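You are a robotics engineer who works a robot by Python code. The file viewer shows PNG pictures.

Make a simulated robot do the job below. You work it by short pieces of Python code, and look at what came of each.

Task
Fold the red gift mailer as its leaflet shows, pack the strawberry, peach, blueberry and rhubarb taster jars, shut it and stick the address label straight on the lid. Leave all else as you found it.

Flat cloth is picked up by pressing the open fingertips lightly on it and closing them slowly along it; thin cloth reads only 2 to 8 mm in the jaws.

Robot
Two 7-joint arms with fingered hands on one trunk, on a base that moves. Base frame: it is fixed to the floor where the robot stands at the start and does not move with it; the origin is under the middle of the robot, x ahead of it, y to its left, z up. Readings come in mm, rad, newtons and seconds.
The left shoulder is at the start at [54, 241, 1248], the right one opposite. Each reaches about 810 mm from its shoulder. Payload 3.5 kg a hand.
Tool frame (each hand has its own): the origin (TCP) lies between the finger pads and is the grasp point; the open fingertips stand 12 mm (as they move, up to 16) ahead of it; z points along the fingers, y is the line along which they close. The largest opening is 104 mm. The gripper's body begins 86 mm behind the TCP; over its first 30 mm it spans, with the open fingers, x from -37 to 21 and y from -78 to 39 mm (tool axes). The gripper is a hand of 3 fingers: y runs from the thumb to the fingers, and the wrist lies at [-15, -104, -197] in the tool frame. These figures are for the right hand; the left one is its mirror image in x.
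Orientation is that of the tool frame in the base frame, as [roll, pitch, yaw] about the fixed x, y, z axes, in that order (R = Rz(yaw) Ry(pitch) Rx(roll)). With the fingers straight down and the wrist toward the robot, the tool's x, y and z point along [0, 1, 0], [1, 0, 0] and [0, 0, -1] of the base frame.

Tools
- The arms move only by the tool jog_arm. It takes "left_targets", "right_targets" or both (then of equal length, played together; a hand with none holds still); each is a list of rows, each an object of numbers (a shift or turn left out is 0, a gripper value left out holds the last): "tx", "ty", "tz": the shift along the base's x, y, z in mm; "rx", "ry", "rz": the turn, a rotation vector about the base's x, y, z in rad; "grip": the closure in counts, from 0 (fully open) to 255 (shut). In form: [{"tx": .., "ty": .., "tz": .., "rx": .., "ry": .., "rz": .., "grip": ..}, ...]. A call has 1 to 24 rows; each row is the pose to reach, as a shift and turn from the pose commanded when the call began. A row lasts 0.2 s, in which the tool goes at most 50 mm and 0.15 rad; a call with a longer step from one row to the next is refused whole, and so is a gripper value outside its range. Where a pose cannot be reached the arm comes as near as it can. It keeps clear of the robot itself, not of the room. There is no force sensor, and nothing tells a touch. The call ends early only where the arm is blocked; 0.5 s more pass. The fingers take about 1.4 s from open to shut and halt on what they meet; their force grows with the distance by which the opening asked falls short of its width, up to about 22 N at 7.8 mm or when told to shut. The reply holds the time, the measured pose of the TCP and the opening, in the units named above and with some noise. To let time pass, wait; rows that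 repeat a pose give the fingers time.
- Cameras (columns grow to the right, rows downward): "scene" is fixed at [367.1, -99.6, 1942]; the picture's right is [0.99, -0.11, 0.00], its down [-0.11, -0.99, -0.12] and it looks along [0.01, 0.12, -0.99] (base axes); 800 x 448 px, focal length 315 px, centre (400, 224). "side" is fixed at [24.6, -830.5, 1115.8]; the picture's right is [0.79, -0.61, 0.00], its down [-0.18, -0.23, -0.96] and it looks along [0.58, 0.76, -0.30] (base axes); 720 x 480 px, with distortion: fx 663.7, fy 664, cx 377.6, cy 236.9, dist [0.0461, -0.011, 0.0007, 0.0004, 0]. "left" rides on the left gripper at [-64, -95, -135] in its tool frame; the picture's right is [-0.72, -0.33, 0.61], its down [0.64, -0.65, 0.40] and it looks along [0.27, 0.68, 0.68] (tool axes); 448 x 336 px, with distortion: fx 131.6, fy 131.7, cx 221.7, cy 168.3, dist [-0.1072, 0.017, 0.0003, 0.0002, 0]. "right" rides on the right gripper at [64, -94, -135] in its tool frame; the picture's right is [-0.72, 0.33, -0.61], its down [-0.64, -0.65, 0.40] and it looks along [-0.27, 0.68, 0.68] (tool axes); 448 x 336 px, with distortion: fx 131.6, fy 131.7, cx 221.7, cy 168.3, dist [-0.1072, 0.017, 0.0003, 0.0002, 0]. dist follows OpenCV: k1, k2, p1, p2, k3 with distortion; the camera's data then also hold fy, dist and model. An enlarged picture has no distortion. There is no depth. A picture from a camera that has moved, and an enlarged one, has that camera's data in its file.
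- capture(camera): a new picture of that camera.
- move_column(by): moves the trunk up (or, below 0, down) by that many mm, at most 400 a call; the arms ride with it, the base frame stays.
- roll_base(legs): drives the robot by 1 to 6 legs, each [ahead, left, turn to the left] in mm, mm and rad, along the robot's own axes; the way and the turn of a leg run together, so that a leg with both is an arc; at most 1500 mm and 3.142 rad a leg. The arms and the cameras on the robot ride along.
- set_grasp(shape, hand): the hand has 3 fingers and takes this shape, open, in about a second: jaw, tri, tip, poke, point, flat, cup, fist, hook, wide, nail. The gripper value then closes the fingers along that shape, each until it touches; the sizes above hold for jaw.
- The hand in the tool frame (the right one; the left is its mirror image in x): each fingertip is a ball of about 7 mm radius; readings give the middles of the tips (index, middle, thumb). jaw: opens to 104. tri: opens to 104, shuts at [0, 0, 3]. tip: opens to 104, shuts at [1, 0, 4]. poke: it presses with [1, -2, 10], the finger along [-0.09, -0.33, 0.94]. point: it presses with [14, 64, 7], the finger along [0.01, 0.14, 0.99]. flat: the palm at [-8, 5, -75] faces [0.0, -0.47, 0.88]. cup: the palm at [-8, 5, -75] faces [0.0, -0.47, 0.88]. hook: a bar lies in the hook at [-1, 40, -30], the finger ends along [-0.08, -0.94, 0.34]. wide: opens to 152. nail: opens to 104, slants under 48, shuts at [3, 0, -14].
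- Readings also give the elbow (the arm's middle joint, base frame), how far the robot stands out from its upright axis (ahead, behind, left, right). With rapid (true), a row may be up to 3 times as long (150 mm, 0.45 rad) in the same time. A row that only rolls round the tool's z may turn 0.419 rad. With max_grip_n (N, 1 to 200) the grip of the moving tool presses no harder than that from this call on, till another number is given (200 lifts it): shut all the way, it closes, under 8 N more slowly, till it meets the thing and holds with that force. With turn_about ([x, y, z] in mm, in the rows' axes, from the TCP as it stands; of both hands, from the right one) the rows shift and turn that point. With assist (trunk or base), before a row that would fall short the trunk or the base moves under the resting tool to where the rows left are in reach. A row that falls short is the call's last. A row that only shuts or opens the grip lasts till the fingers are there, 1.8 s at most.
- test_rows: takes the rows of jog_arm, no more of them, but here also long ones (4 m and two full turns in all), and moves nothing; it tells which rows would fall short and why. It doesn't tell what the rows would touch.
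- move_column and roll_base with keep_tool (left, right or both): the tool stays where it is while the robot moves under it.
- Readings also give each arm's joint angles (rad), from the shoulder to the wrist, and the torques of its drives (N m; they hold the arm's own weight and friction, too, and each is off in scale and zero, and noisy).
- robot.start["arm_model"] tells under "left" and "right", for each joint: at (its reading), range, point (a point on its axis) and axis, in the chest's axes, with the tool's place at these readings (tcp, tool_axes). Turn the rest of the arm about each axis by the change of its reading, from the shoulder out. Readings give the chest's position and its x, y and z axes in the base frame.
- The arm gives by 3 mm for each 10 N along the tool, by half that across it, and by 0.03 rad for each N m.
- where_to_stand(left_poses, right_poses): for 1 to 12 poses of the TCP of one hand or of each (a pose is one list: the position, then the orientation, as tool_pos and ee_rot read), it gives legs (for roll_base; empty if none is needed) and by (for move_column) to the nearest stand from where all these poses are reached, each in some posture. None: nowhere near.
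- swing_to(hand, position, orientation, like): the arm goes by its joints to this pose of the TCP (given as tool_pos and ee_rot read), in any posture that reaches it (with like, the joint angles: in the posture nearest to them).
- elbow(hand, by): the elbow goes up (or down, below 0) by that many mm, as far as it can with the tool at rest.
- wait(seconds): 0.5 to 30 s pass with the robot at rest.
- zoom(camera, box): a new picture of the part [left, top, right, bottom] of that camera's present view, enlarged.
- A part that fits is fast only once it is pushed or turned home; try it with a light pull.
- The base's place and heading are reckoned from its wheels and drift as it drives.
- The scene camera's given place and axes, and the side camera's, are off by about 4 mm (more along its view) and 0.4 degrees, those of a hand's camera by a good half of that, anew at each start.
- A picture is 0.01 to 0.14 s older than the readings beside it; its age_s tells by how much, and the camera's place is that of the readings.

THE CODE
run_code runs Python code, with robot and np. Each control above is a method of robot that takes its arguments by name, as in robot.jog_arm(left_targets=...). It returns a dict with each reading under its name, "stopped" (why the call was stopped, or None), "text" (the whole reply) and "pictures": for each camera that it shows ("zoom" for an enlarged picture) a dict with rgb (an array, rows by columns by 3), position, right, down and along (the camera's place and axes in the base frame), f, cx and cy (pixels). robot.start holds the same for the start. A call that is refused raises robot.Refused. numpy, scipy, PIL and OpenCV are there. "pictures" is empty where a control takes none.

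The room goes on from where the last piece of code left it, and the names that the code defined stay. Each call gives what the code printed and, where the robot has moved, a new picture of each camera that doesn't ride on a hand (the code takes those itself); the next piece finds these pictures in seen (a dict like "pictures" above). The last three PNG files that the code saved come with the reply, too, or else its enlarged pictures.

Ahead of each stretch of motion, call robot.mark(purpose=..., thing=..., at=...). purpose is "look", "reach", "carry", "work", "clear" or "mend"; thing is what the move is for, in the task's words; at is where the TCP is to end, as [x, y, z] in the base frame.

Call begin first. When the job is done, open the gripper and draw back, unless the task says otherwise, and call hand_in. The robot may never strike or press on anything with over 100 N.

Request:
begin()

```text
The code runs in /workdir/runs/start0.
t: 0.0
left_tool_pos: [316.9, 476.4, 983.9]
left_ee_rot: [-3.141, 0.001, 1.573]
left_gripper_width: 103.6
left_shape: jaw
left_fingertips: [[-5.6, 57.8, 3.0], [11.4, 59.2, 3.9], [0.2, -58.6, 2.4]]
left_joint angles: [-0.354, 0.684, 0.86, 2.239, 1.044, -1.508, -0.07]
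left_joint torques: [2.16, 6.5, 2.72, 3.28, 0.15, 0.48, 0.03]
left_elbow: [-26.2, 448.7, 1040.1]
right_tool_pos: [308.8, -487.2, 981.4]
right_ee_rot: [-3.142, 0.001, 1.57]
right_gripper_width: 103.8
right_shape: jaw
right_fingertips: [[6.0, 58.1, 2.9], [-11.2, 59.8, 4.0], [-0.1, -59.0, 2.6]]
right_joint angles: [-0.33, 0.632, 0.904, 2.22, 1.045, -1.55, -0.148]
right_joint torques: [1.61, 8.45, 3.61, 2.71, 0.19, 0.52, 0.09]
right_elbow: [-23.9, -435.8, 1031.3]
trunk travel left (down, up): [-344.0, 410.0]
robot x, y, heading: [-1.5, 0.4, 0.002]
stands out: [394.0, 240.0, 542.0, 543.0]
chest position: [33.4, -0.1, 1250.1]
chest axes: [[0.9955, 0.0, -0.0946], [0.0, 1.0, 0.0], [0.0946, 0.0, 0.9955]]
at 0 s; pictures: scene, side
```

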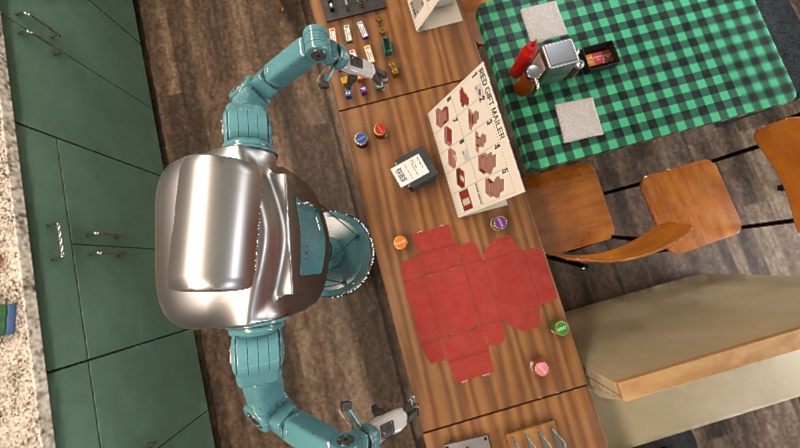

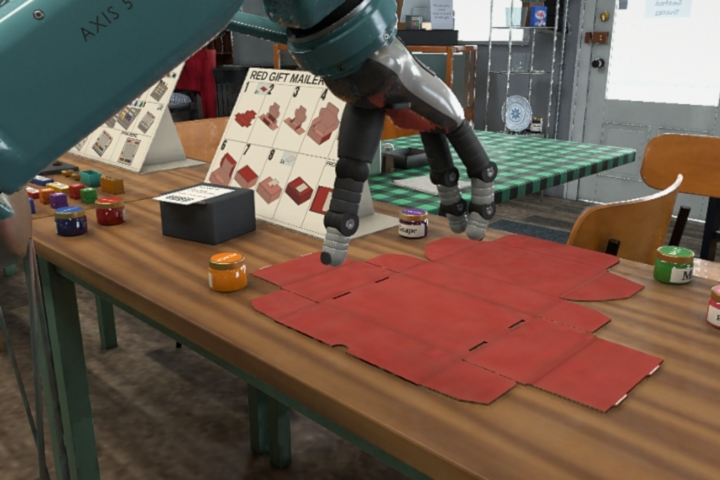

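```python
print(robot.start.keys())
from PIL import Image
import cv2
r=robot.zoom(camera="scene",box=[420,55,540,225])
print(r.keys())
print(r['text'])
p=r['pictures']['zoom']
print({k:(v if k!='rgb' else v.shape) for k,v in p.items()})
r2=robot.zoom(camera="side",box=[195,60,395,250])
r3=robot.zoom(camera="scene",box=[380,200,590,400])
```

```text
dict_keys(['stopped', 'text', 't', 'left_tool_pos', 'left_ee_rot', 'left_gripper_width', 'left_shape', 'left_fingertips', 'left_joint angles', 'left_joint torques', 'left_elbow', 'right_tool_pos', 'right_ee_rot', 'right_gripper_width', 'right_shape', 'right_fingertips', 'right_joint angles', 'right_joint torques', 'right_elbow', 'trunk travel left (down, up)', 'robot x, y, heading', 'stands out', 'chest position', 'chest axes', 'pictures', 'arm_model'])
dict_keys(['stopped', 'text', '2.64 times; it has an f, cx and cy of its own', 'pictures'])
2.64 times; it has an f, cx and cy of its own
{'position': array([ 367.1,  -99.6, 1942. ]), 'right': array([ 0.9941, -0.1086,  0.    ]), 'down': array([-0.1078, -0.9865, -0.1229]), 'along': array([ 0.0134,  0.1222, -0.9924]), 'f': 831.2, 'cx': 189.2, 'cy': 445.4, 'age_s': 0.042, 'rgb': (448, 800, 3)}
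at 0 s; pictures: 002_zoom.png, 003_zoom.png, 004_zoom.png
```

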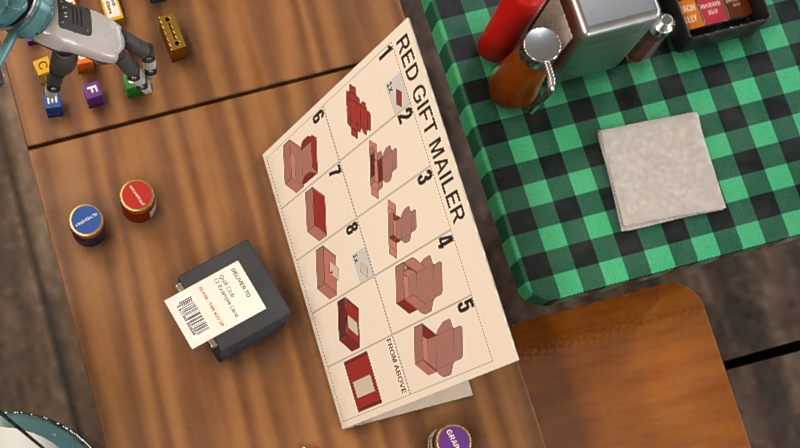

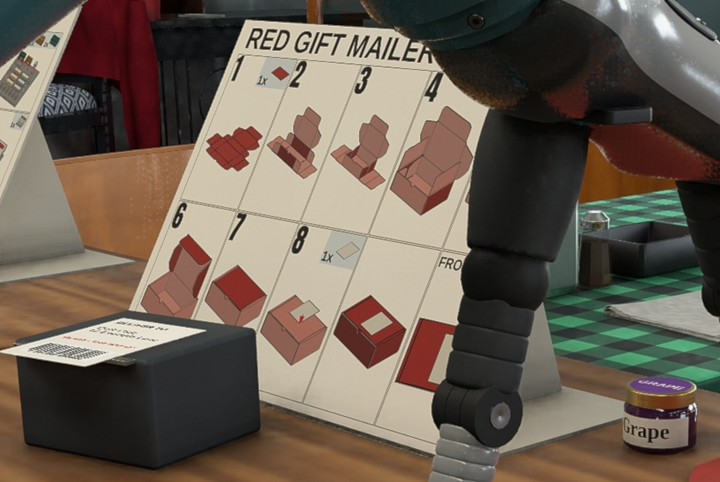

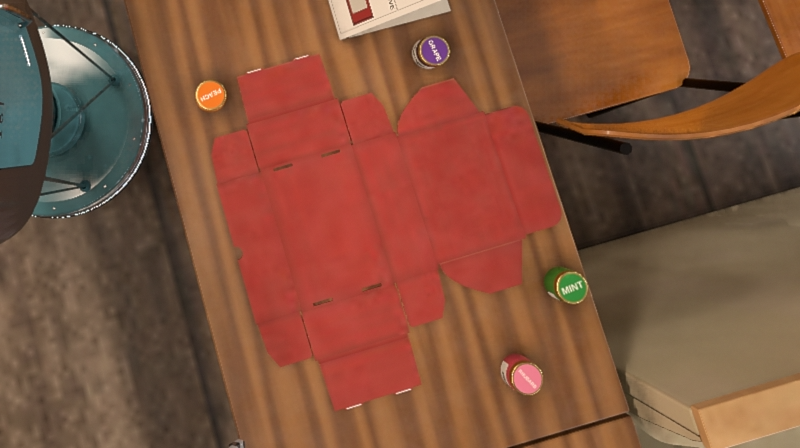

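```python
def Z(cam,box):
    r=robot.zoom(camera=cam,box=box); return r['pictures']['zoom']
a=Z("side",[225,70,335,150])
b=Z("side",[220,135,340,220])
c=Z("scene",[430,90,520,215])
print(robot.start['arm_model'])
```

```text
{'left': {'at': [-0.35448, 0.68452, 0.8608, 2.23908, 1.04423, -1.50831, -0.06964], 'range': [[-1.15192, 2.96706], [-0.40143, 2.56563], [-2.56563, 2.56563], [0.03491, 2.51327], [-2.86234, 2.86234], [-2.00713, 2.00713], [-3.00197, 3.00197]], 'point': [[20.0, 173.5, 0.0], [20.0, 240.5, 0.0], [-4.3, 297.7, -65.7], [-38.8, 448.1, -212.7], [38.2, 479.0, -169.4], [185.4, 492.1, -51.0], [222.5, 492.1, -91.6]], 'axis': [[0.0, -1.0, 0.0], [0.9378, 0.0, -0.3471], [0.2689, -0.6322, 0.7266], [0.5681, -0.505, -0.6497], [-0.7771, -0.0694, -0.6255], [0.0513, -0.9976, 0.0469], [-0.6746, 0.0, 0.7382]], 'slides': [False, False, False, False, False, False, False], 'tcp': [308.0, 477.0, -237.5], 'tool_axes': [[0.0, 1.0, 0.0], [0.9955, 0.0, 0.0945], [0.0945, 0.0, -0.9955]]}, 'right': {'at': [-0.33022, 0.63129, 0.90321, 2.22058, 1.0451, -1.54968, -0.148], 'range': [[-1.15192, 2.96706], [-0.40143, 2.56563], [-2.56563, 2.56563], [0.03491, 2.51327], [-2.86234, 2.86234], [-2.00713, 2.00713], [-3.00197, 3.00197]], 'point': [[20.0, -173.5, 0.0], [20.0, -240.5, 0.0], [-3.7, -293.9, -69.1], [-37.8, -436.8, -223.5], [35.3, -474.4, -178.8], [176.2, -502.4, -55.5], [213.3, -502.3, -96.1]], 'axis': [[0.0, -1.0, 0.0], [-0.946, 0.0, 0.3243], [-0.2618, -0.5902, -0.7636], [-0.6244, -0.4997, 0.6003], [0.7443, -0.1476, 0.6513], [-0.1084, -0.989, -0.1002], [0.6745, 0.0009, -0.7382]], 'slides': [False, False, False, False, False, False, False], 'tcp': [298.8, -487.1, -242.0], 'tool_axes': [[-0.0005, 1.0, 0.0007], [0.9955, 0.0004, 0.0944], [0.0944, 0.0008, -0.9955]]}}
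at 0 s; pictures: 005_zoom.png, 006_zoom.png, 007_zoom.png
```

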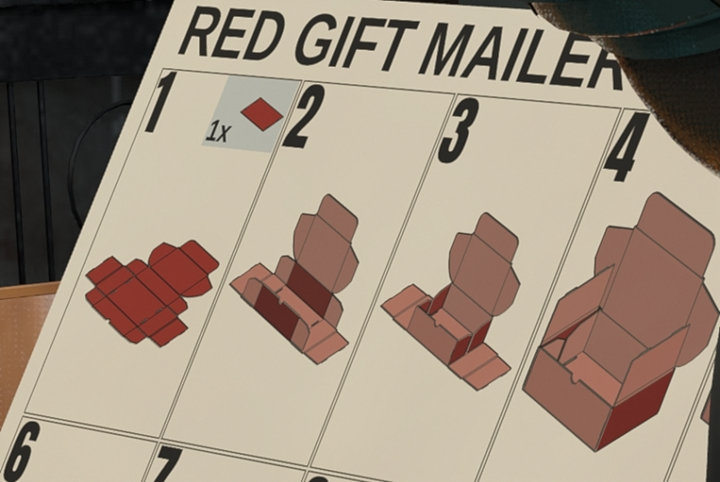

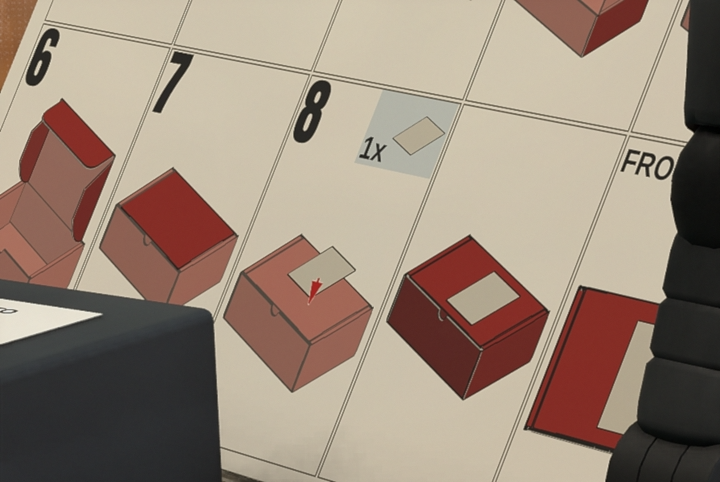

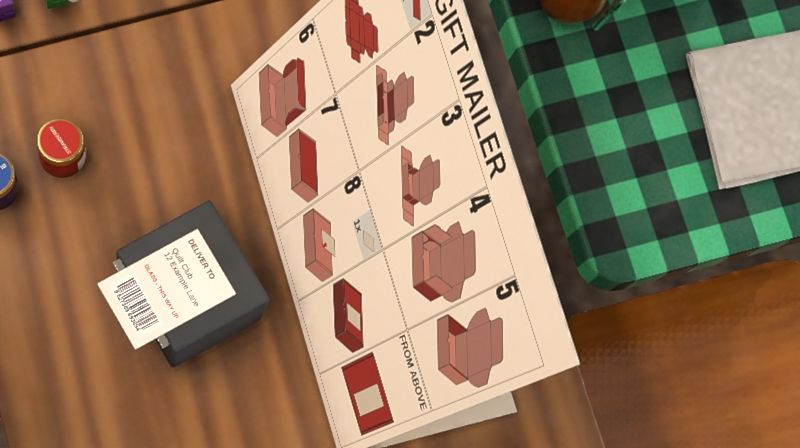

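```python
def proj(p,P):
    P=np.atleast_2d(np.array(P,float)); d=P-np.array(p['position'])
    x=d@np.array(p['right']); y=d@np.array(p['down']); z=d@np.array(p['along'])
    x=x/z;y=y/z
    if p.get('dist') is not None:
        k1,k2,p1,p2,k3=p['dist']; r2=x*x+y*y; s=1+k1*r2+k2*r2**2+k3*r2**3
        x,y=x*s+2*p1*x*y+p2*(r2+2*x*x), y*s+p1*(r2+2*y*y)+2*p2*x*y
    return np.stack([p['cx']+p['f']*x,p['cy']+p.get('fy',p['f'])*y],-1)
def ray(p,u,v):
    x=(u-p['cx'])/p['f']; y=(v-p['cy'])/p.get('fy',p['f'])
    if p.get('dist') is not None:
        K=np.array([[p['f'],0,p['cx']],[0,p.get('fy',p['f']),p['cy']],[0,0,1]])
        q=cv2.undistortPointsIter(np.array([[[u,v]]],float),K,np.array(p['dist'],float),None,None,(3,100,1e-9))[0,0]; x,y=q
    d=x*np.array(p['right'])+y*np.array(p['down'])+np.array(p['along'])
    return np.array(p['position'],float),d/np.linalg.norm(d)
def onz(p,u,v,z):
    o,d=ray(p,u,v); return o+d*(z-o[2])/d[2]
def tri(*obs):
    A=np.zeros((3,3));b=np.zeros(3);R=[ray(*o) for o in obs]
    for o,d in R:
        M=np.eye(3)-np.outer(d,d);A+=M;b+=M@o
    X=np.linalg.solve(A,b)
    return X,[float(np.linalg.norm(np.cross(X-o,d))) for o,d in R]
def save(im,name): Image.fromarray(np.ascontiguousarray(im)).save(name)
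S0=robot.start['pictures']['scene'];D0=robot.start['pictures']['side']
print({k:(v if k!='rgb' else v.shape) for k,v in D0.items()})
# leaflet mosaic from scene
tiles=[Z("scene",[410,y,543,y+75]) for y in (55,105,150)]
src=np.float32([[484,62],[524.5,192],[458.5,217],[428,114]])
W,H=1500,1000
M=cv2.getPerspectiveTransform(np.float32([[0,0],[W,0],[W,H],[0,H]]),src)
uu,vv=np.meshgrid(np.arange(W),np.arange(H))
q=cv2.perspectiveTransform(np.stack([uu,vv],-1).astype(np.float32),M)
out=np.zeros((H,W,3),np.uint8)
for t in tiles:
    mx=((q[...,0]-S0['cx'])/S0['f']*t['f']+t['cx']).astype(np.float32);my=((q[...,1]-S0['cy'])/S0['f']*t['f']+t['cy']).astype(np.float32)
    m=(mx>0)&(my>0)&(mx<799)&(my<447)
    out[m]=cv2.remap(t['rgb'],mx,my,cv2.INTER_CUBIC)[m]
save(out,'leaf.png')
```

```text
{'position': array([  24.6, -830.5, 1115.8]), 'right': array([ 0.7944, -0.6073,  0.    ]), 'down': array([-0.1793, -0.2345, -0.9554]), 'along': array([ 0.5803,  0.759 , -0.2952]), 'f': 663.7, 'cx': 377.6, 'cy': 236.9, 'fy': 664.0, 'dist': array([ 0.0461, -0.011 ,  0.0007,  0.0004,  0.    ]), 'model': 'radial', 'age_s': 0.017, 'rgb': (480, 720, 3)}
at 0 s; pictures: leaf.png
```

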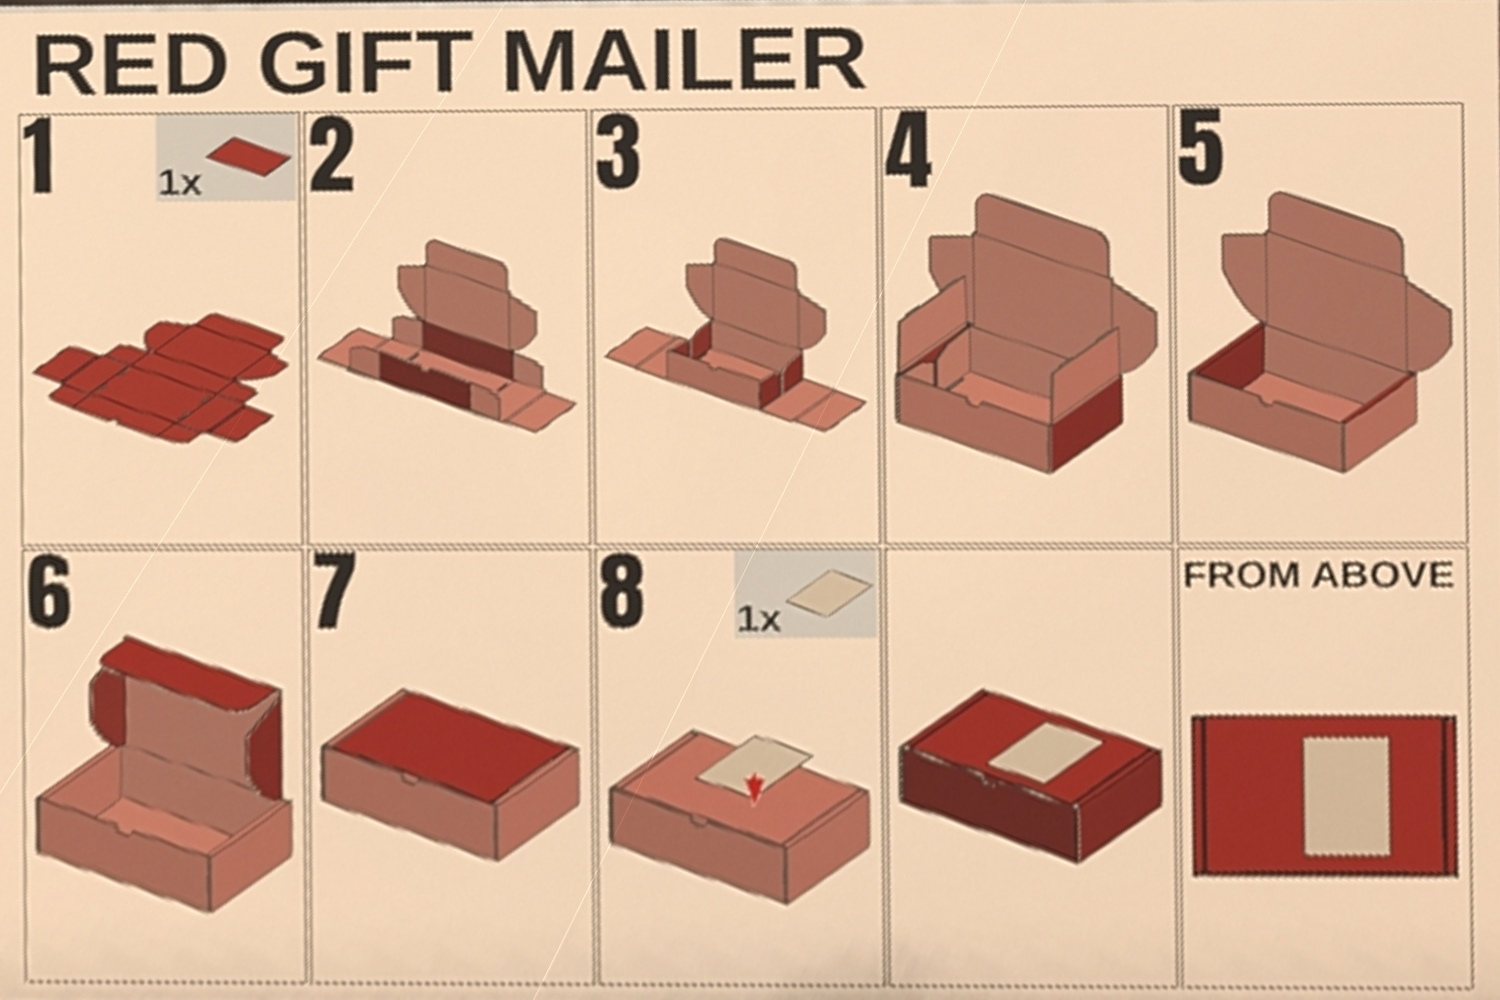

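```python
sa=Z("side",[490,310,680,430])
sb=Z("side",[230,230,420,350])
sc=Z("scene",[400,315,533,390])
```

```text
at 0 s; pictures: 011_zoom.png, 012_zoom.png, 013_zoom.png
```

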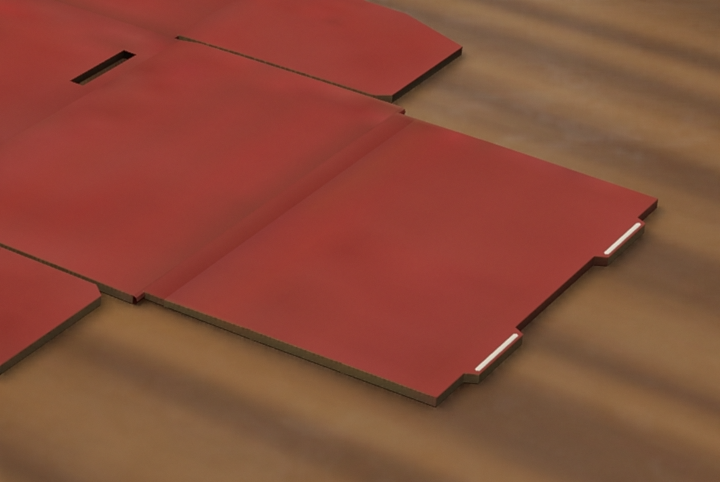

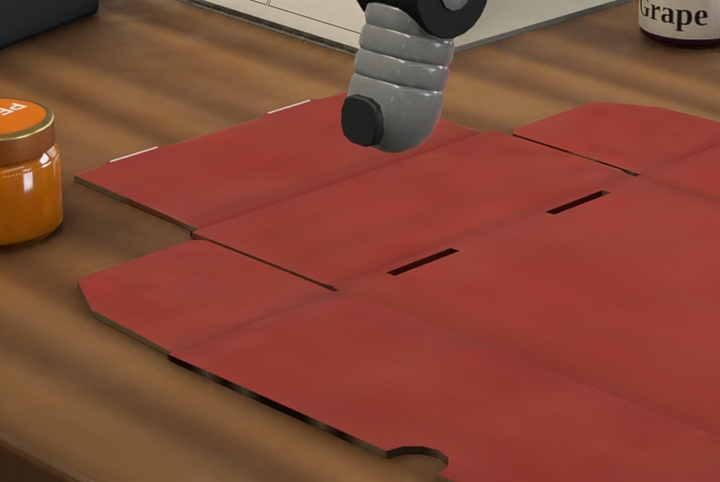

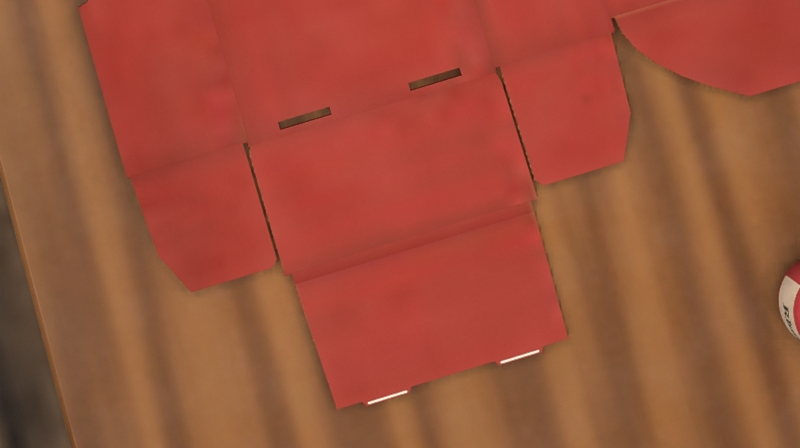

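```python
for a_,b_ in [((436,398),(337,409)),((657,198),(569,338)),((496,352),(387,397.5)),((622,239),(519.5,357)),((103,66),(435,79)),((177,37),(498,68))]:
    print(tri((sa,*a_),(sc,*b_)))
sd=Z("scene",[385,215,518,290])
```

```text
(array([ 514.32824318, -532.50010673,  785.27481253]), [1.5987755606733265, 1.5987755606733813])
(array([ 654.16613992, -507.94182597,  784.14829739]), [2.2762546986434318, 2.2762546986435113])
(array([ 544.03006943, -529.19941044,  785.42389653]), [1.7039743152547782, 1.7039743152546527])
(array([ 623.92227348, -515.33809169,  784.46068948]), [2.082102288416146, 2.08210228841624])
(array([ 597.04176919, -355.23978832,  784.13654738]), [0.9855151577294028, 0.9855151577294786])
(array([ 635.2513632 , -353.06129873,  782.93479755]), [1.2839251702024541, 1.283925170202526])
at 0 s; pictures: 014_zoom.png
```

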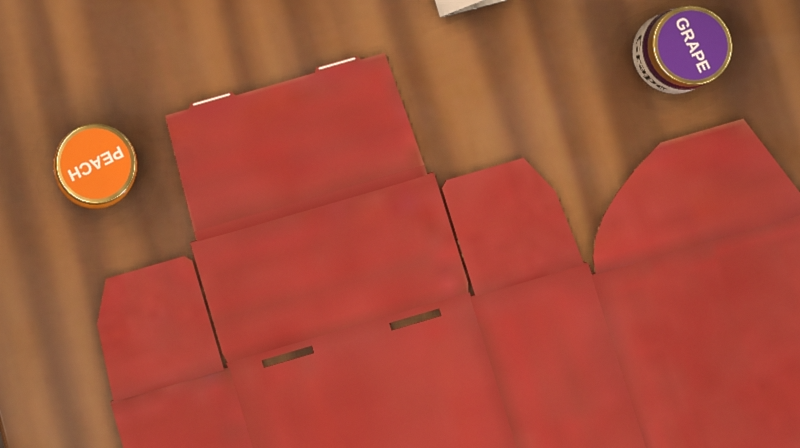

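```python
for a_,b_ in [((76,177),(166,115)),((133,154),(211,99.5)),((288,107),(337,64)),((423,261),(288,356)),((578,202),(415,319)),((80,280),(106,278))]:
    print(tri((sb,*a_),(sd,*b_)))
def tiles_for(cam,pts,base,zf=6.0):
    q=proj(base,pts); x0,y0=q.min(0); x1,y1=q.max(0)
    Hh,Ww=base['rgb'].shape[:2]; w,h=int(Ww/zf),int(Hh/zf)
    x0=max(0,x0);y0=max(0,y0);x1=min(Ww,x1);y1=min(Hh,y1)
    T=[]
    nx=max(1,int(np.ceil((x1-x0)/(w-6))));ny=max(1,int(np.ceil((y1-y0)/(h-6))))
    for i in range(nx):
        for j in range(ny):
            l=int(min(x0+i*(w-6),Ww-w));t=int(min(y0+j*(h-6),Hh-h))
            T.append(Z(cam,[l,t,l+w,t+h]))
    return T
def ortho(T,O,ex,ey,xr,yr,s,grid=50):
    # picture: up = +ex (ahead), left = +ey
    O=np.array(O,float);ex=np.array(ex,float);ey=np.array(ey,float)
    Wd=int((yr[1]-yr[0])*s);Hd=int((xr[1]-xr[0])*s)
    uu,vv=np.meshgrid(np.arange(Wd),np.arange(Hd))
    P=O+(xr[1]-vv/s)[...,None]*ex+(yr[1]-uu/s)[...,None]*ey
    out=np.zeros((Hd,Wd,3),np.uint8)
    for t in T:
        q=proj(t,P.reshape(-1,3)).reshape(Hd,Wd,2).astype(np.float32)
        h,w=t['rgb'].shape[:2]
        m=(q[...,0]>1)&(q[...,1]>1)&(q[...,0]<w-2)&(q[...,1]<h-2)
        out[m]=cv2.remap(t['rgb'],q[...,0],q[...,1],cv2.INTER_CUBIC)[m]
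    if grid:
        for x in range(int(np.ceil(xr[0]/grid))*grid,int(xr[1]),grid):
            v=int(round((xr[1]-x)*s)); cv2.putText(out,str(x),(2,v-2),0,0.45,(255,255,0),1)
            for y in range(int(np.ceil(yr[0]/grid))*grid,int(yr[1]),grid):
                u=int(round((yr[1]-y)*s)); cv2.drawMarker(out,(u,v),(255,255,0),cv2.MARKER_CROSS,7,1)
        for y in range(int(np.ceil(yr[0]/grid))*grid,int(yr[1]),grid):
            u=int(round((yr[1]-y)*s)); cv2.putText(out,str(y),(u-12,12),0,0.45,(255,255,0),1)
    return out
T0=tiles_for("scene",[[150,450,784],[950,450,784],[300,-650,784],[1050,-650,784]],S0)
print(len(T0))
save(ortho(T0,[0,0,784],[1,0,0],[0,1,0],(180,1030),(-650,450),1.3),'o1.png')
```

```text
(array([ 4.25304750e+02, -2.80474490e-01,  7.81941655e+02]), [1.6295149945307996, 1.6295149945307559])
(array([453.65546028,   6.27062844, 783.21537287]), [1.2860241085382031, 1.2860241085382553])
(array([533.34423255,  20.05527399, 782.50613401]), [0.6760345112243255, 0.6760345112245145])
(array([ 481.35407437, -154.09839266,  783.44872316]), [0.6666044149503366, 0.666604414950088])
(array([ 560.75871605, -140.26296707,  782.85271967]), [0.3439060104142839, 0.34390601041410895])
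(array([377.78863178, -95.8189106 , 783.15704489]), [1.9669967379017657, 1.9669967379018773])
15
at 0 s; pictures: o1.png
```

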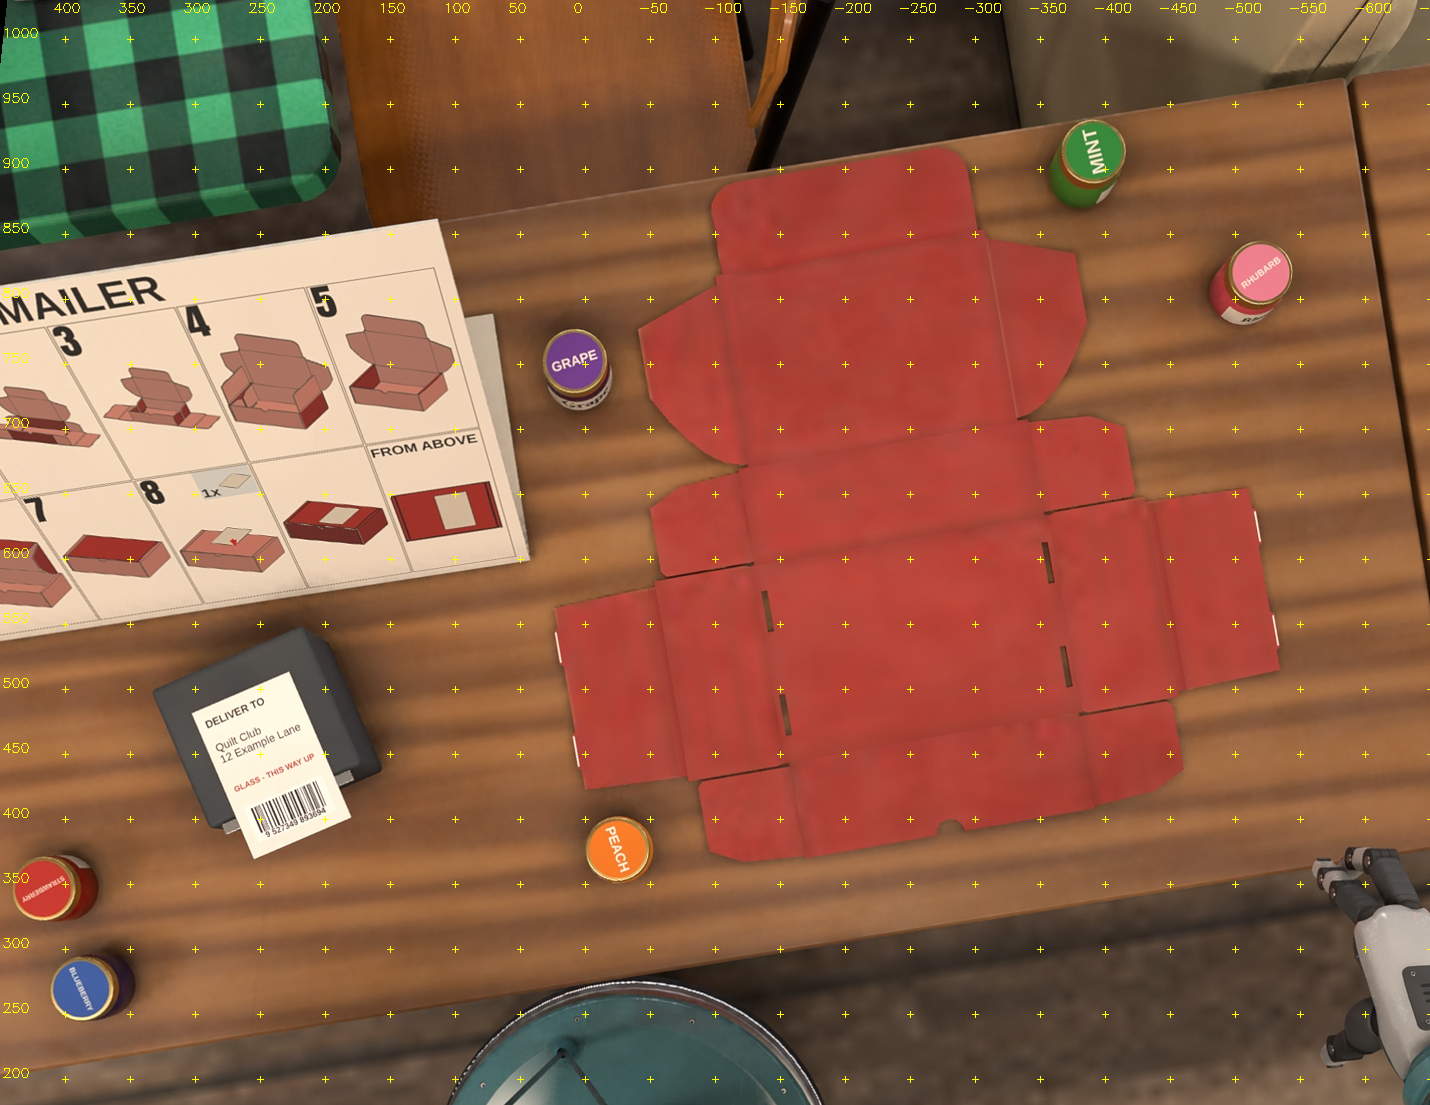

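```python
th=np.radians(9.85);EX=np.array([np.cos(th),np.sin(th),0]);EY=np.array([-np.sin(th),np.cos(th),0]);EZ=np.array([0,0,1.])
O=np.array([539.0,-254.5,783.5])
im=ortho(T0,O,EX,EY,(-230,400),(-320,320),2.2,grid=0)
g=im.astype(float); bl=cv2.GaussianBlur(g,(0,0),12); e=np.clip(g+2.5*(cv2.GaussianBlur(g,(0,0),1.2)-bl),0,255).astype(np.uint8)
for x in range(-200,400,50):
    v=int(round((400-x)*2.2)); cv2.putText(e,str(x),(2,v-2),0,0.5,(255,255,0),1)
    for y in range(-300,320,50):
        u=int(round((320-y)*2.2)); cv2.drawMarker(e,(u,v),(255,255,0),cv2.MARKER_CROSS,7,1); cv2.putText(e,str(y),(u-12,12),0,0.5,(255,255,0),1)
save(e,'o2.png')
```

```text
at 0 s; pictures: o2.png
```

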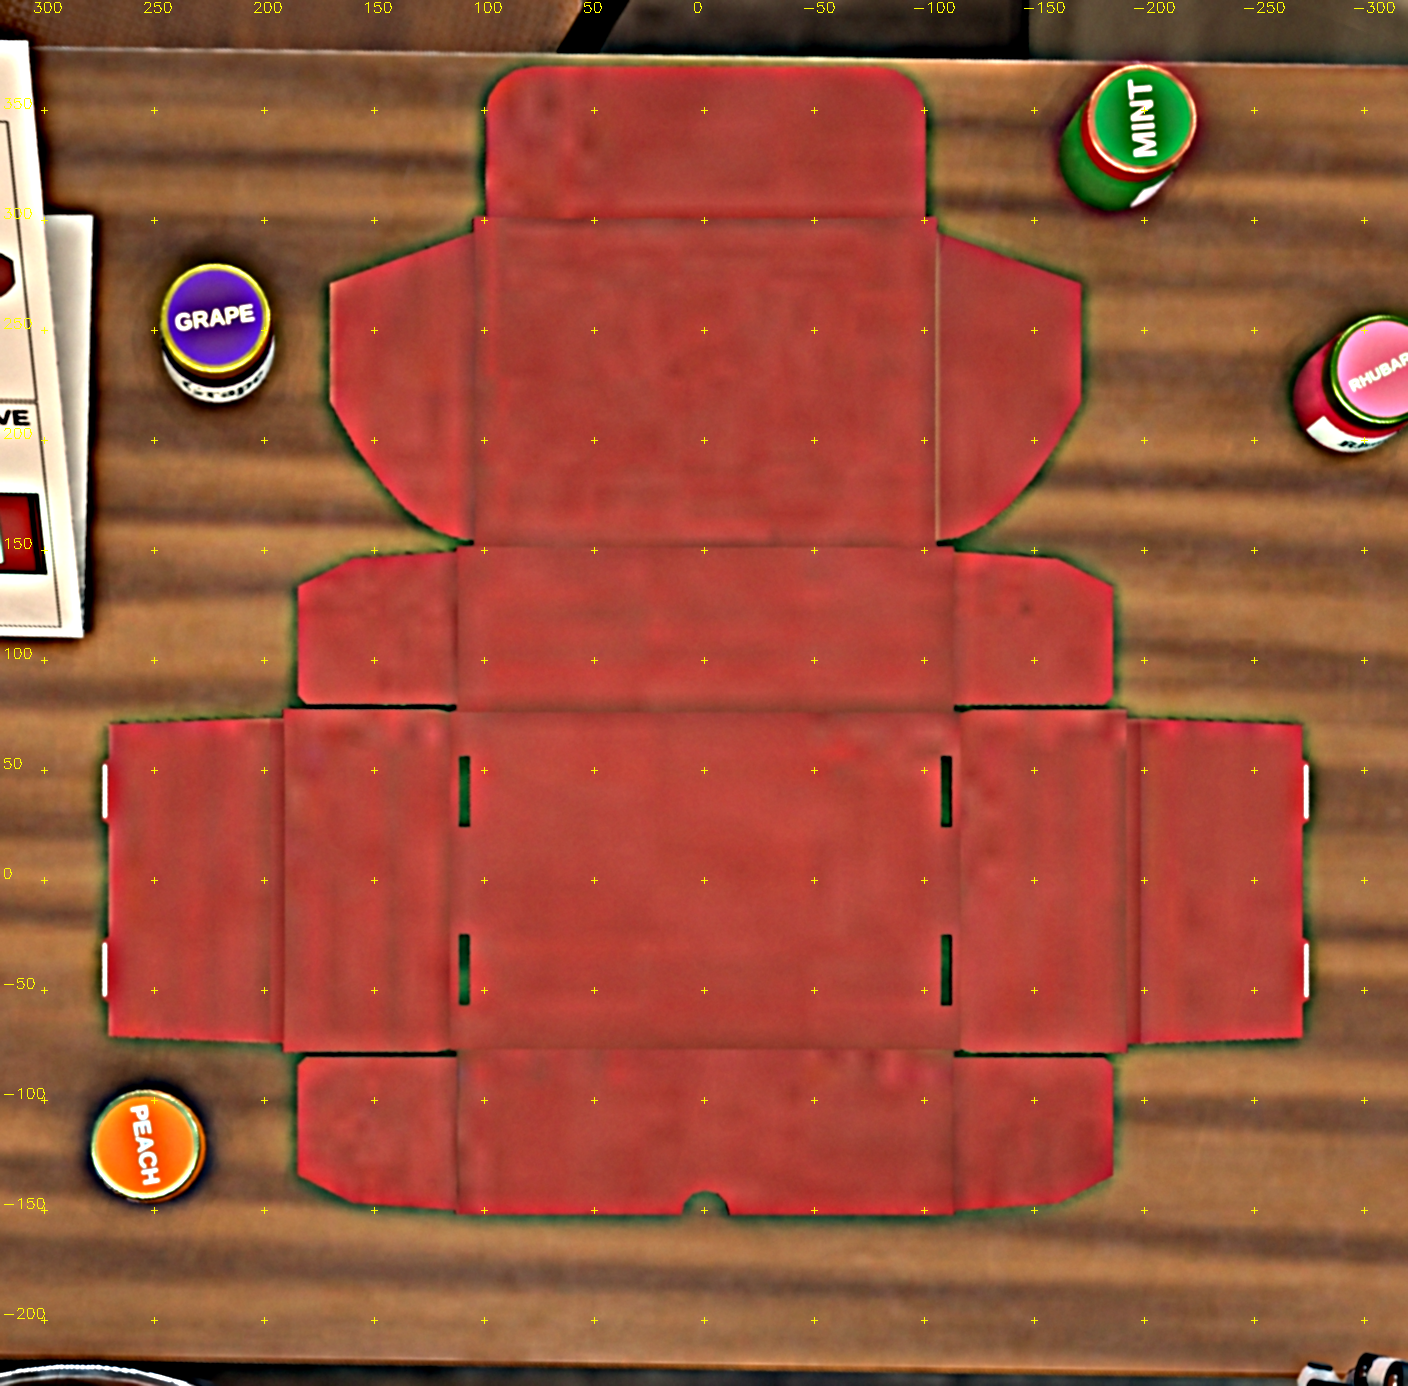

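```python
def C(cam):
    r=robot.capture(camera=cam); return r['pictures'][cam]
L0=C('left');R0=C('right')
save(cv2.resize(np.hstack([L0['rgb'],R0['rgb']]),None,fx=1.8,fy=1.8,interpolation=cv2.INTER_CUBIC),'h.png')
save(Z("side",[290,90,530,280])['rgb'],'h2.png')
save(Z("side",[330,335,510,420])['rgb'],'h3.png')
```

```text
at 0 s; pictures: h.png, h2.png, h3.png
```

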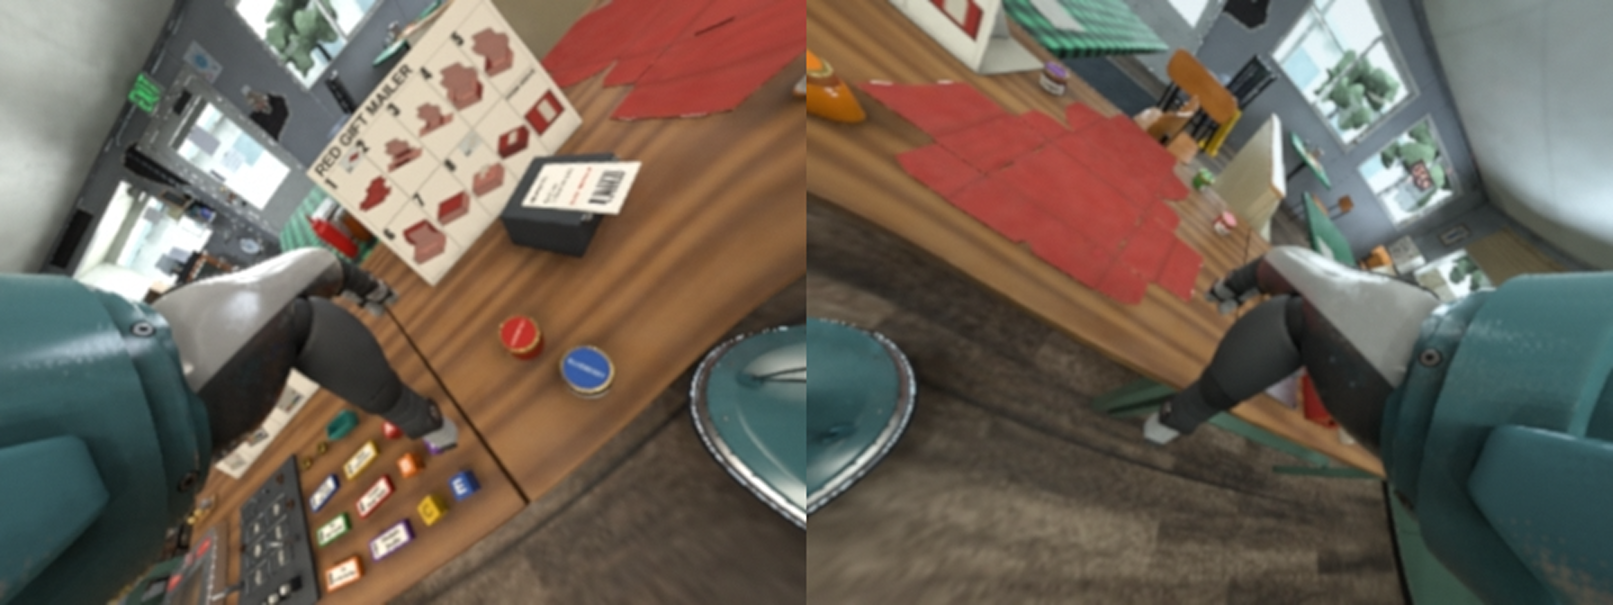

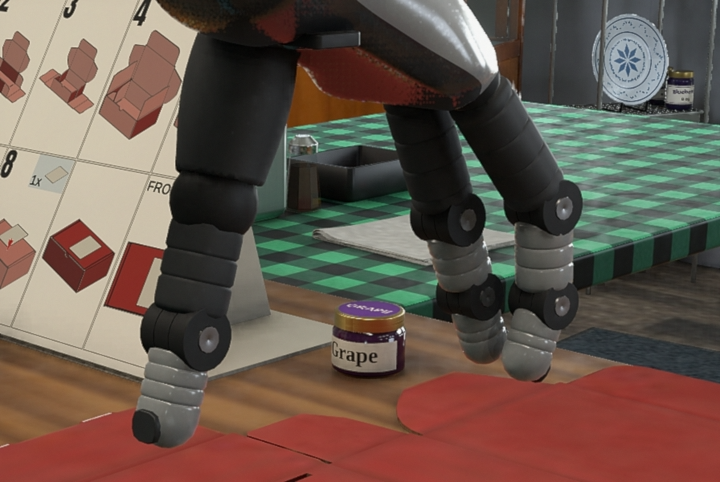

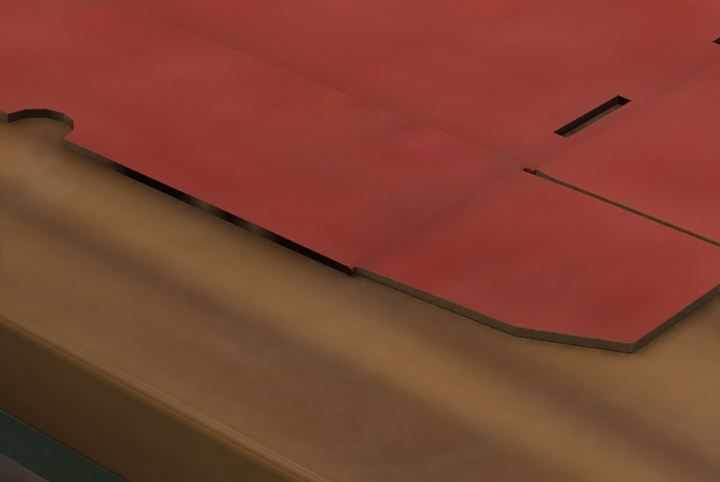

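```python
from scipy.spatial.transform import Rotation as Rot, Slerp
from scipy.optimize import least_squares
AM=robot.start['arm_model']
def fk_chest(hand,q):
    m=AM[hand];R=np.eye(3);t=np.zeros(3);pts=[]
    for i in range(7):
        a=np.array(m['axis'][i]);p=np.array(m['point'][i])
        pts.append(R@p+t)
        Ri=Rot.from_rotvec(a/np.linalg.norm(a)*(q[i]-m['at'][i])).as_matrix()
        t=R@(p-Ri@p)+t;R=R@Ri
    return R@np.array(m['tcp'])+t,R@np.array(m['tool_axes']).T,np.array(pts)
ST=dict(robot.start)
def fk(hand,q,chest=None):
    cp,cA=chest if chest else (np.array(ST['chest position']),np.array(ST['chest axes']).T)
    p,R,pts=fk_chest(hand,q); return cA@p+cp,cA@R,pts@cA.T+cp
for h in('left','right'):
    p,R,pts=fk(h,ST[h+'_joint angles']);print(p,ST[h+'_tool_pos']);print(pts.round())
print(np.linalg.norm(pts[3]-pts[1]),np.linalg.norm(pts[5]-pts[3]))
save(Z("side",[0,200,420,480])['rgb'],'a.png')
save(Z("scene",[270,190,430,310])['rgb'],'b.png')
save(Z("right",[0,130,448,336])['rgb'],'c.png')
```

```text
[317.67008126 476.70285445 984.35999356] [316.9, 476.4, 983.9]
[[  53.  173. 1248.]
 [  53.  240. 1248.]
 [  23.  298. 1185.]
 [ -25.  448. 1042.]
 [  55.  479. 1078.]
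 [ 213.  492. 1182.]
 [ 246.  492. 1138.]]
[ 307.97582071 -487.63839206  981.1735885 ] [308.8, -487.2, 981.4]
[[  53. -174. 1248.]
 [  53. -241. 1248.]
 [  23. -294. 1182.]
 [ -25. -437. 1031.]
 [  52. -475. 1069.]
 [ 204. -503. 1178.]
 [ 237. -503. 1135.]]
303.02665217167714 279.85906419669664
at 0 s; pictures: a.png, b.png, c.png
```

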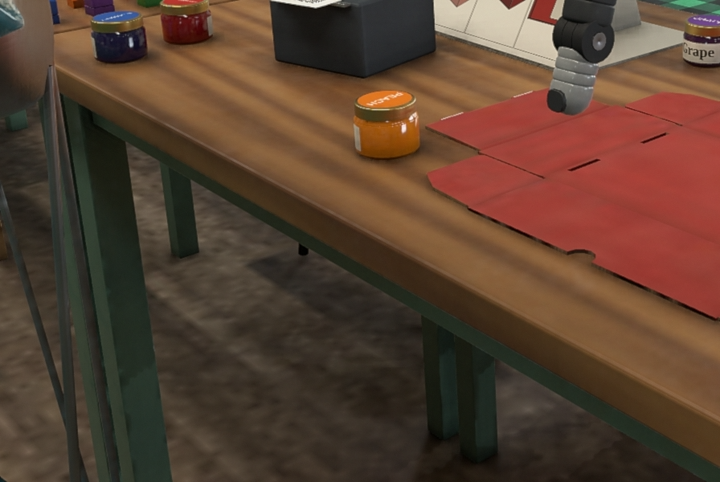

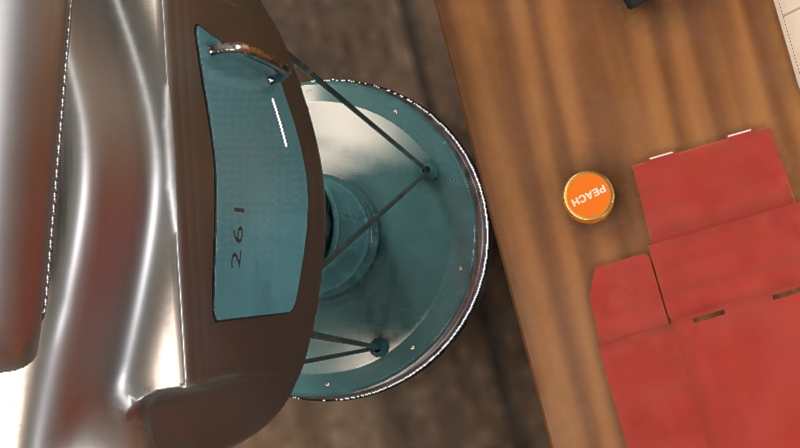

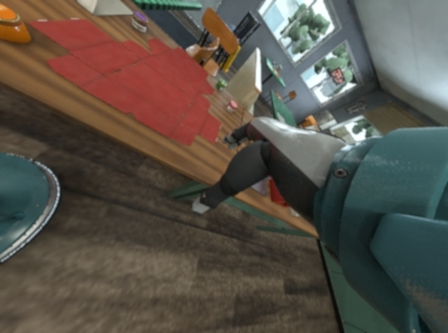

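```python
def upd(r,show=True):
    global ST
    for k,v in r.items():
        if k not in('pictures','text'): ST[k]=v
    if show:
        print('t',r.get('t'),'stopped',r['stopped'])
    return r
robot.mark(purpose="reach",thing="red gift mailer",at=[400,-320,800])
r=upd(robot.set_grasp(shape="nail",hand="right"));print(r['text'])
r=upd(robot.set_grasp(shape="poke",hand="left"))
r=upd(robot.jog_arm(right_targets=[{"grip":150}]));print(r['text'])
```

```text
t 0.9 stopped None
t: 0.9
left_tool_pos: [316.9, 476.4, 983.8]
left_ee_rot: [-3.141, 0.001, 1.573]
left_gripper_width: 103.6
left_shape: jaw
left_fingertips: [[-5.6, 57.8, 3.0], [11.4, 59.2, 3.9], [0.2, -58.6, 2.4]]
left_joint angles: [-0.354, 0.684, 0.86, 2.239, 1.044, -1.508, -0.07]
left_joint torques: [2.32, 6.04, 3.08, 3.31, 0.15, 0.52, -0.03]
left_elbow: [-26.2, 448.7, 1040.1]
right_tool_pos: [308.8, -487.2, 981.4]
right_ee_rot: [-3.142, 0.001, 1.57]
right_gripper_width: 103.2
right_shape: nail
right_fingertips: [[0.6, 58.3, 3.4], [-8.5, -4.2, -42.2], [-0.1, -59.0, 2.6]]
right_joint angles: [-0.33, 0.632, 0.904, 2.22, 1.045, -1.55, -0.148]
right_joint torques: [1.66, 8.34, 3.61, 2.62, 0.19, 0.49, 0.08]
right_elbow: [-23.9, -435.8, 1031.3]
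trunk travel left (down, up): [-344.0, 410.0]
robot x, y, heading: [-1.5, 0.4, 0.002]
stands out: [394.0, 240.0, 542.0, 543.0]
chest position: [33.3, -0.1, 1250.1]
chest axes: [[0.9955, 0.0, -0.0946], [0.0, 1.0, 0.0], [0.0946, 0.0, 0.9955]]
t 2.5 stopped None
t 4.2 stopped None
t: 4.2
left_tool_pos: [316.9, 476.4, 983.8]
left_ee_rot: [-3.141, 0.001, 1.573]
left_gripper_width: 0.0
left_shape: poke
left_fingertips: [[0.3, 12.2, 6.1], [8.4, -4.3, -46.7], [-36.5, 39.3, -29.8]]
left_joint angles: [-0.354, 0.684, 0.86, 2.239, 1.044, -1.508, -0.07]
left_joint torques: [2.07, 6.2, 2.71, 3.31, 0.12, 0.49, 0.0]
left_elbow: [-26.2, 448.7, 1040.1]
right_tool_pos: [308.8, -487.2, 981.4]
right_ee_rot: [-3.142, 0.001, 1.57]
right_gripper_width: 43.4
right_shape: nail
right_fingertips: [[0.7, 28.5, -13.7], [-9.1, -3.7, -46.6], [0.6, -28.8, -14.1]]
right_joint angles: [-0.33, 0.632, 0.904, 2.22, 1.045, -1.55, -0.148]
right_joint torques: [1.56, 8.33, 3.56, 2.79, 0.22, 0.49, 0.08]
right_elbow: [-23.9, -435.8, 1031.3]
right joints allow a turn about the tool's z of: [1.047, -3.316]
trunk travel left (down, up): [-344.0, 410.0]
robot x, y, heading: [-1.5, 0.4, 0.002]
stands out: [377.0, 240.0, 542.0, 543.0]
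chest position: [33.4, -0.1, 1250.1]
chest axes: [[0.9955, 0.0, -0.0946], [0.0, 1.0, 0.0], [0.0946, 0.0, 0.9955]]
at 4 s; pictures: scene, side
```

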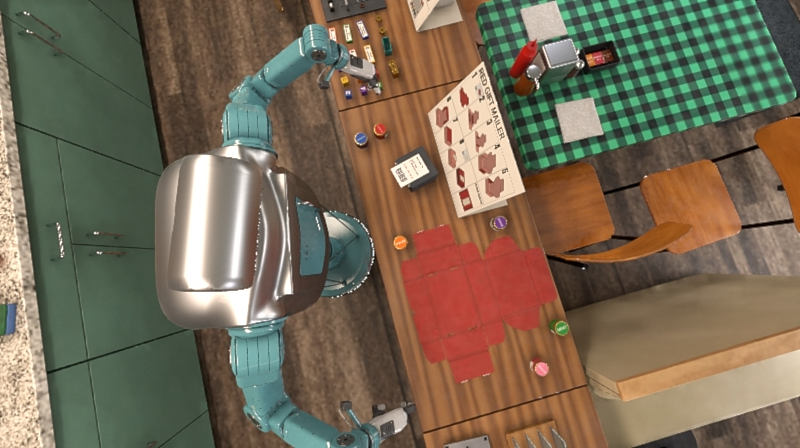

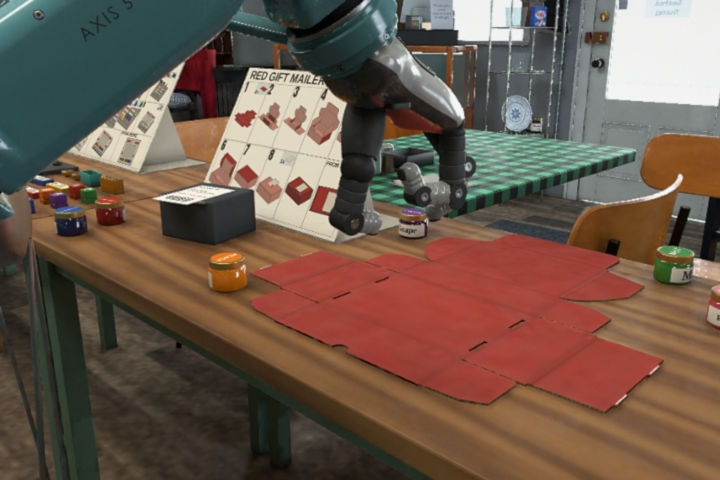

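```python
def toolT(hand,s=None):
    s=s or ST
    return np.array(s[hand+'_tool_pos'],float),Rot.from_euler('xyz',s[hand+'_ee_rot']).as_matrix()
def mark_pts(p,pts,col=(0,255,0),im=None):
    im=p['rgb'].copy() if im is None else im
    for u,v in proj(p,pts): cv2.drawMarker(im,(int(round(u)),int(round(v))),col,cv2.MARKER_CROSS,9,1)
    return im
pR,RR=toolT('right');tips=np.array(ST['right_fingertips'])@RR.T+pR
n1=Z("side",[320,120,490,245]);save(mark_pts(n1,tips),'a.png')
n2=Z("right",[190,130,290,250]);save(cv2.resize(mark_pts(n2,tips),None,fx=2,fy=2),'b.png')
pL,RL=toolT('left');tl=np.array(ST['left_fingertips'])@RL.T+pL
n3=Z("left",[150,120,290,250]);save(cv2.resize(mark_pts(n3,tl),None,fx=2,fy=2),'c.png')
```

```text
at 4 s; pictures: a.png, b.png, c.png
```

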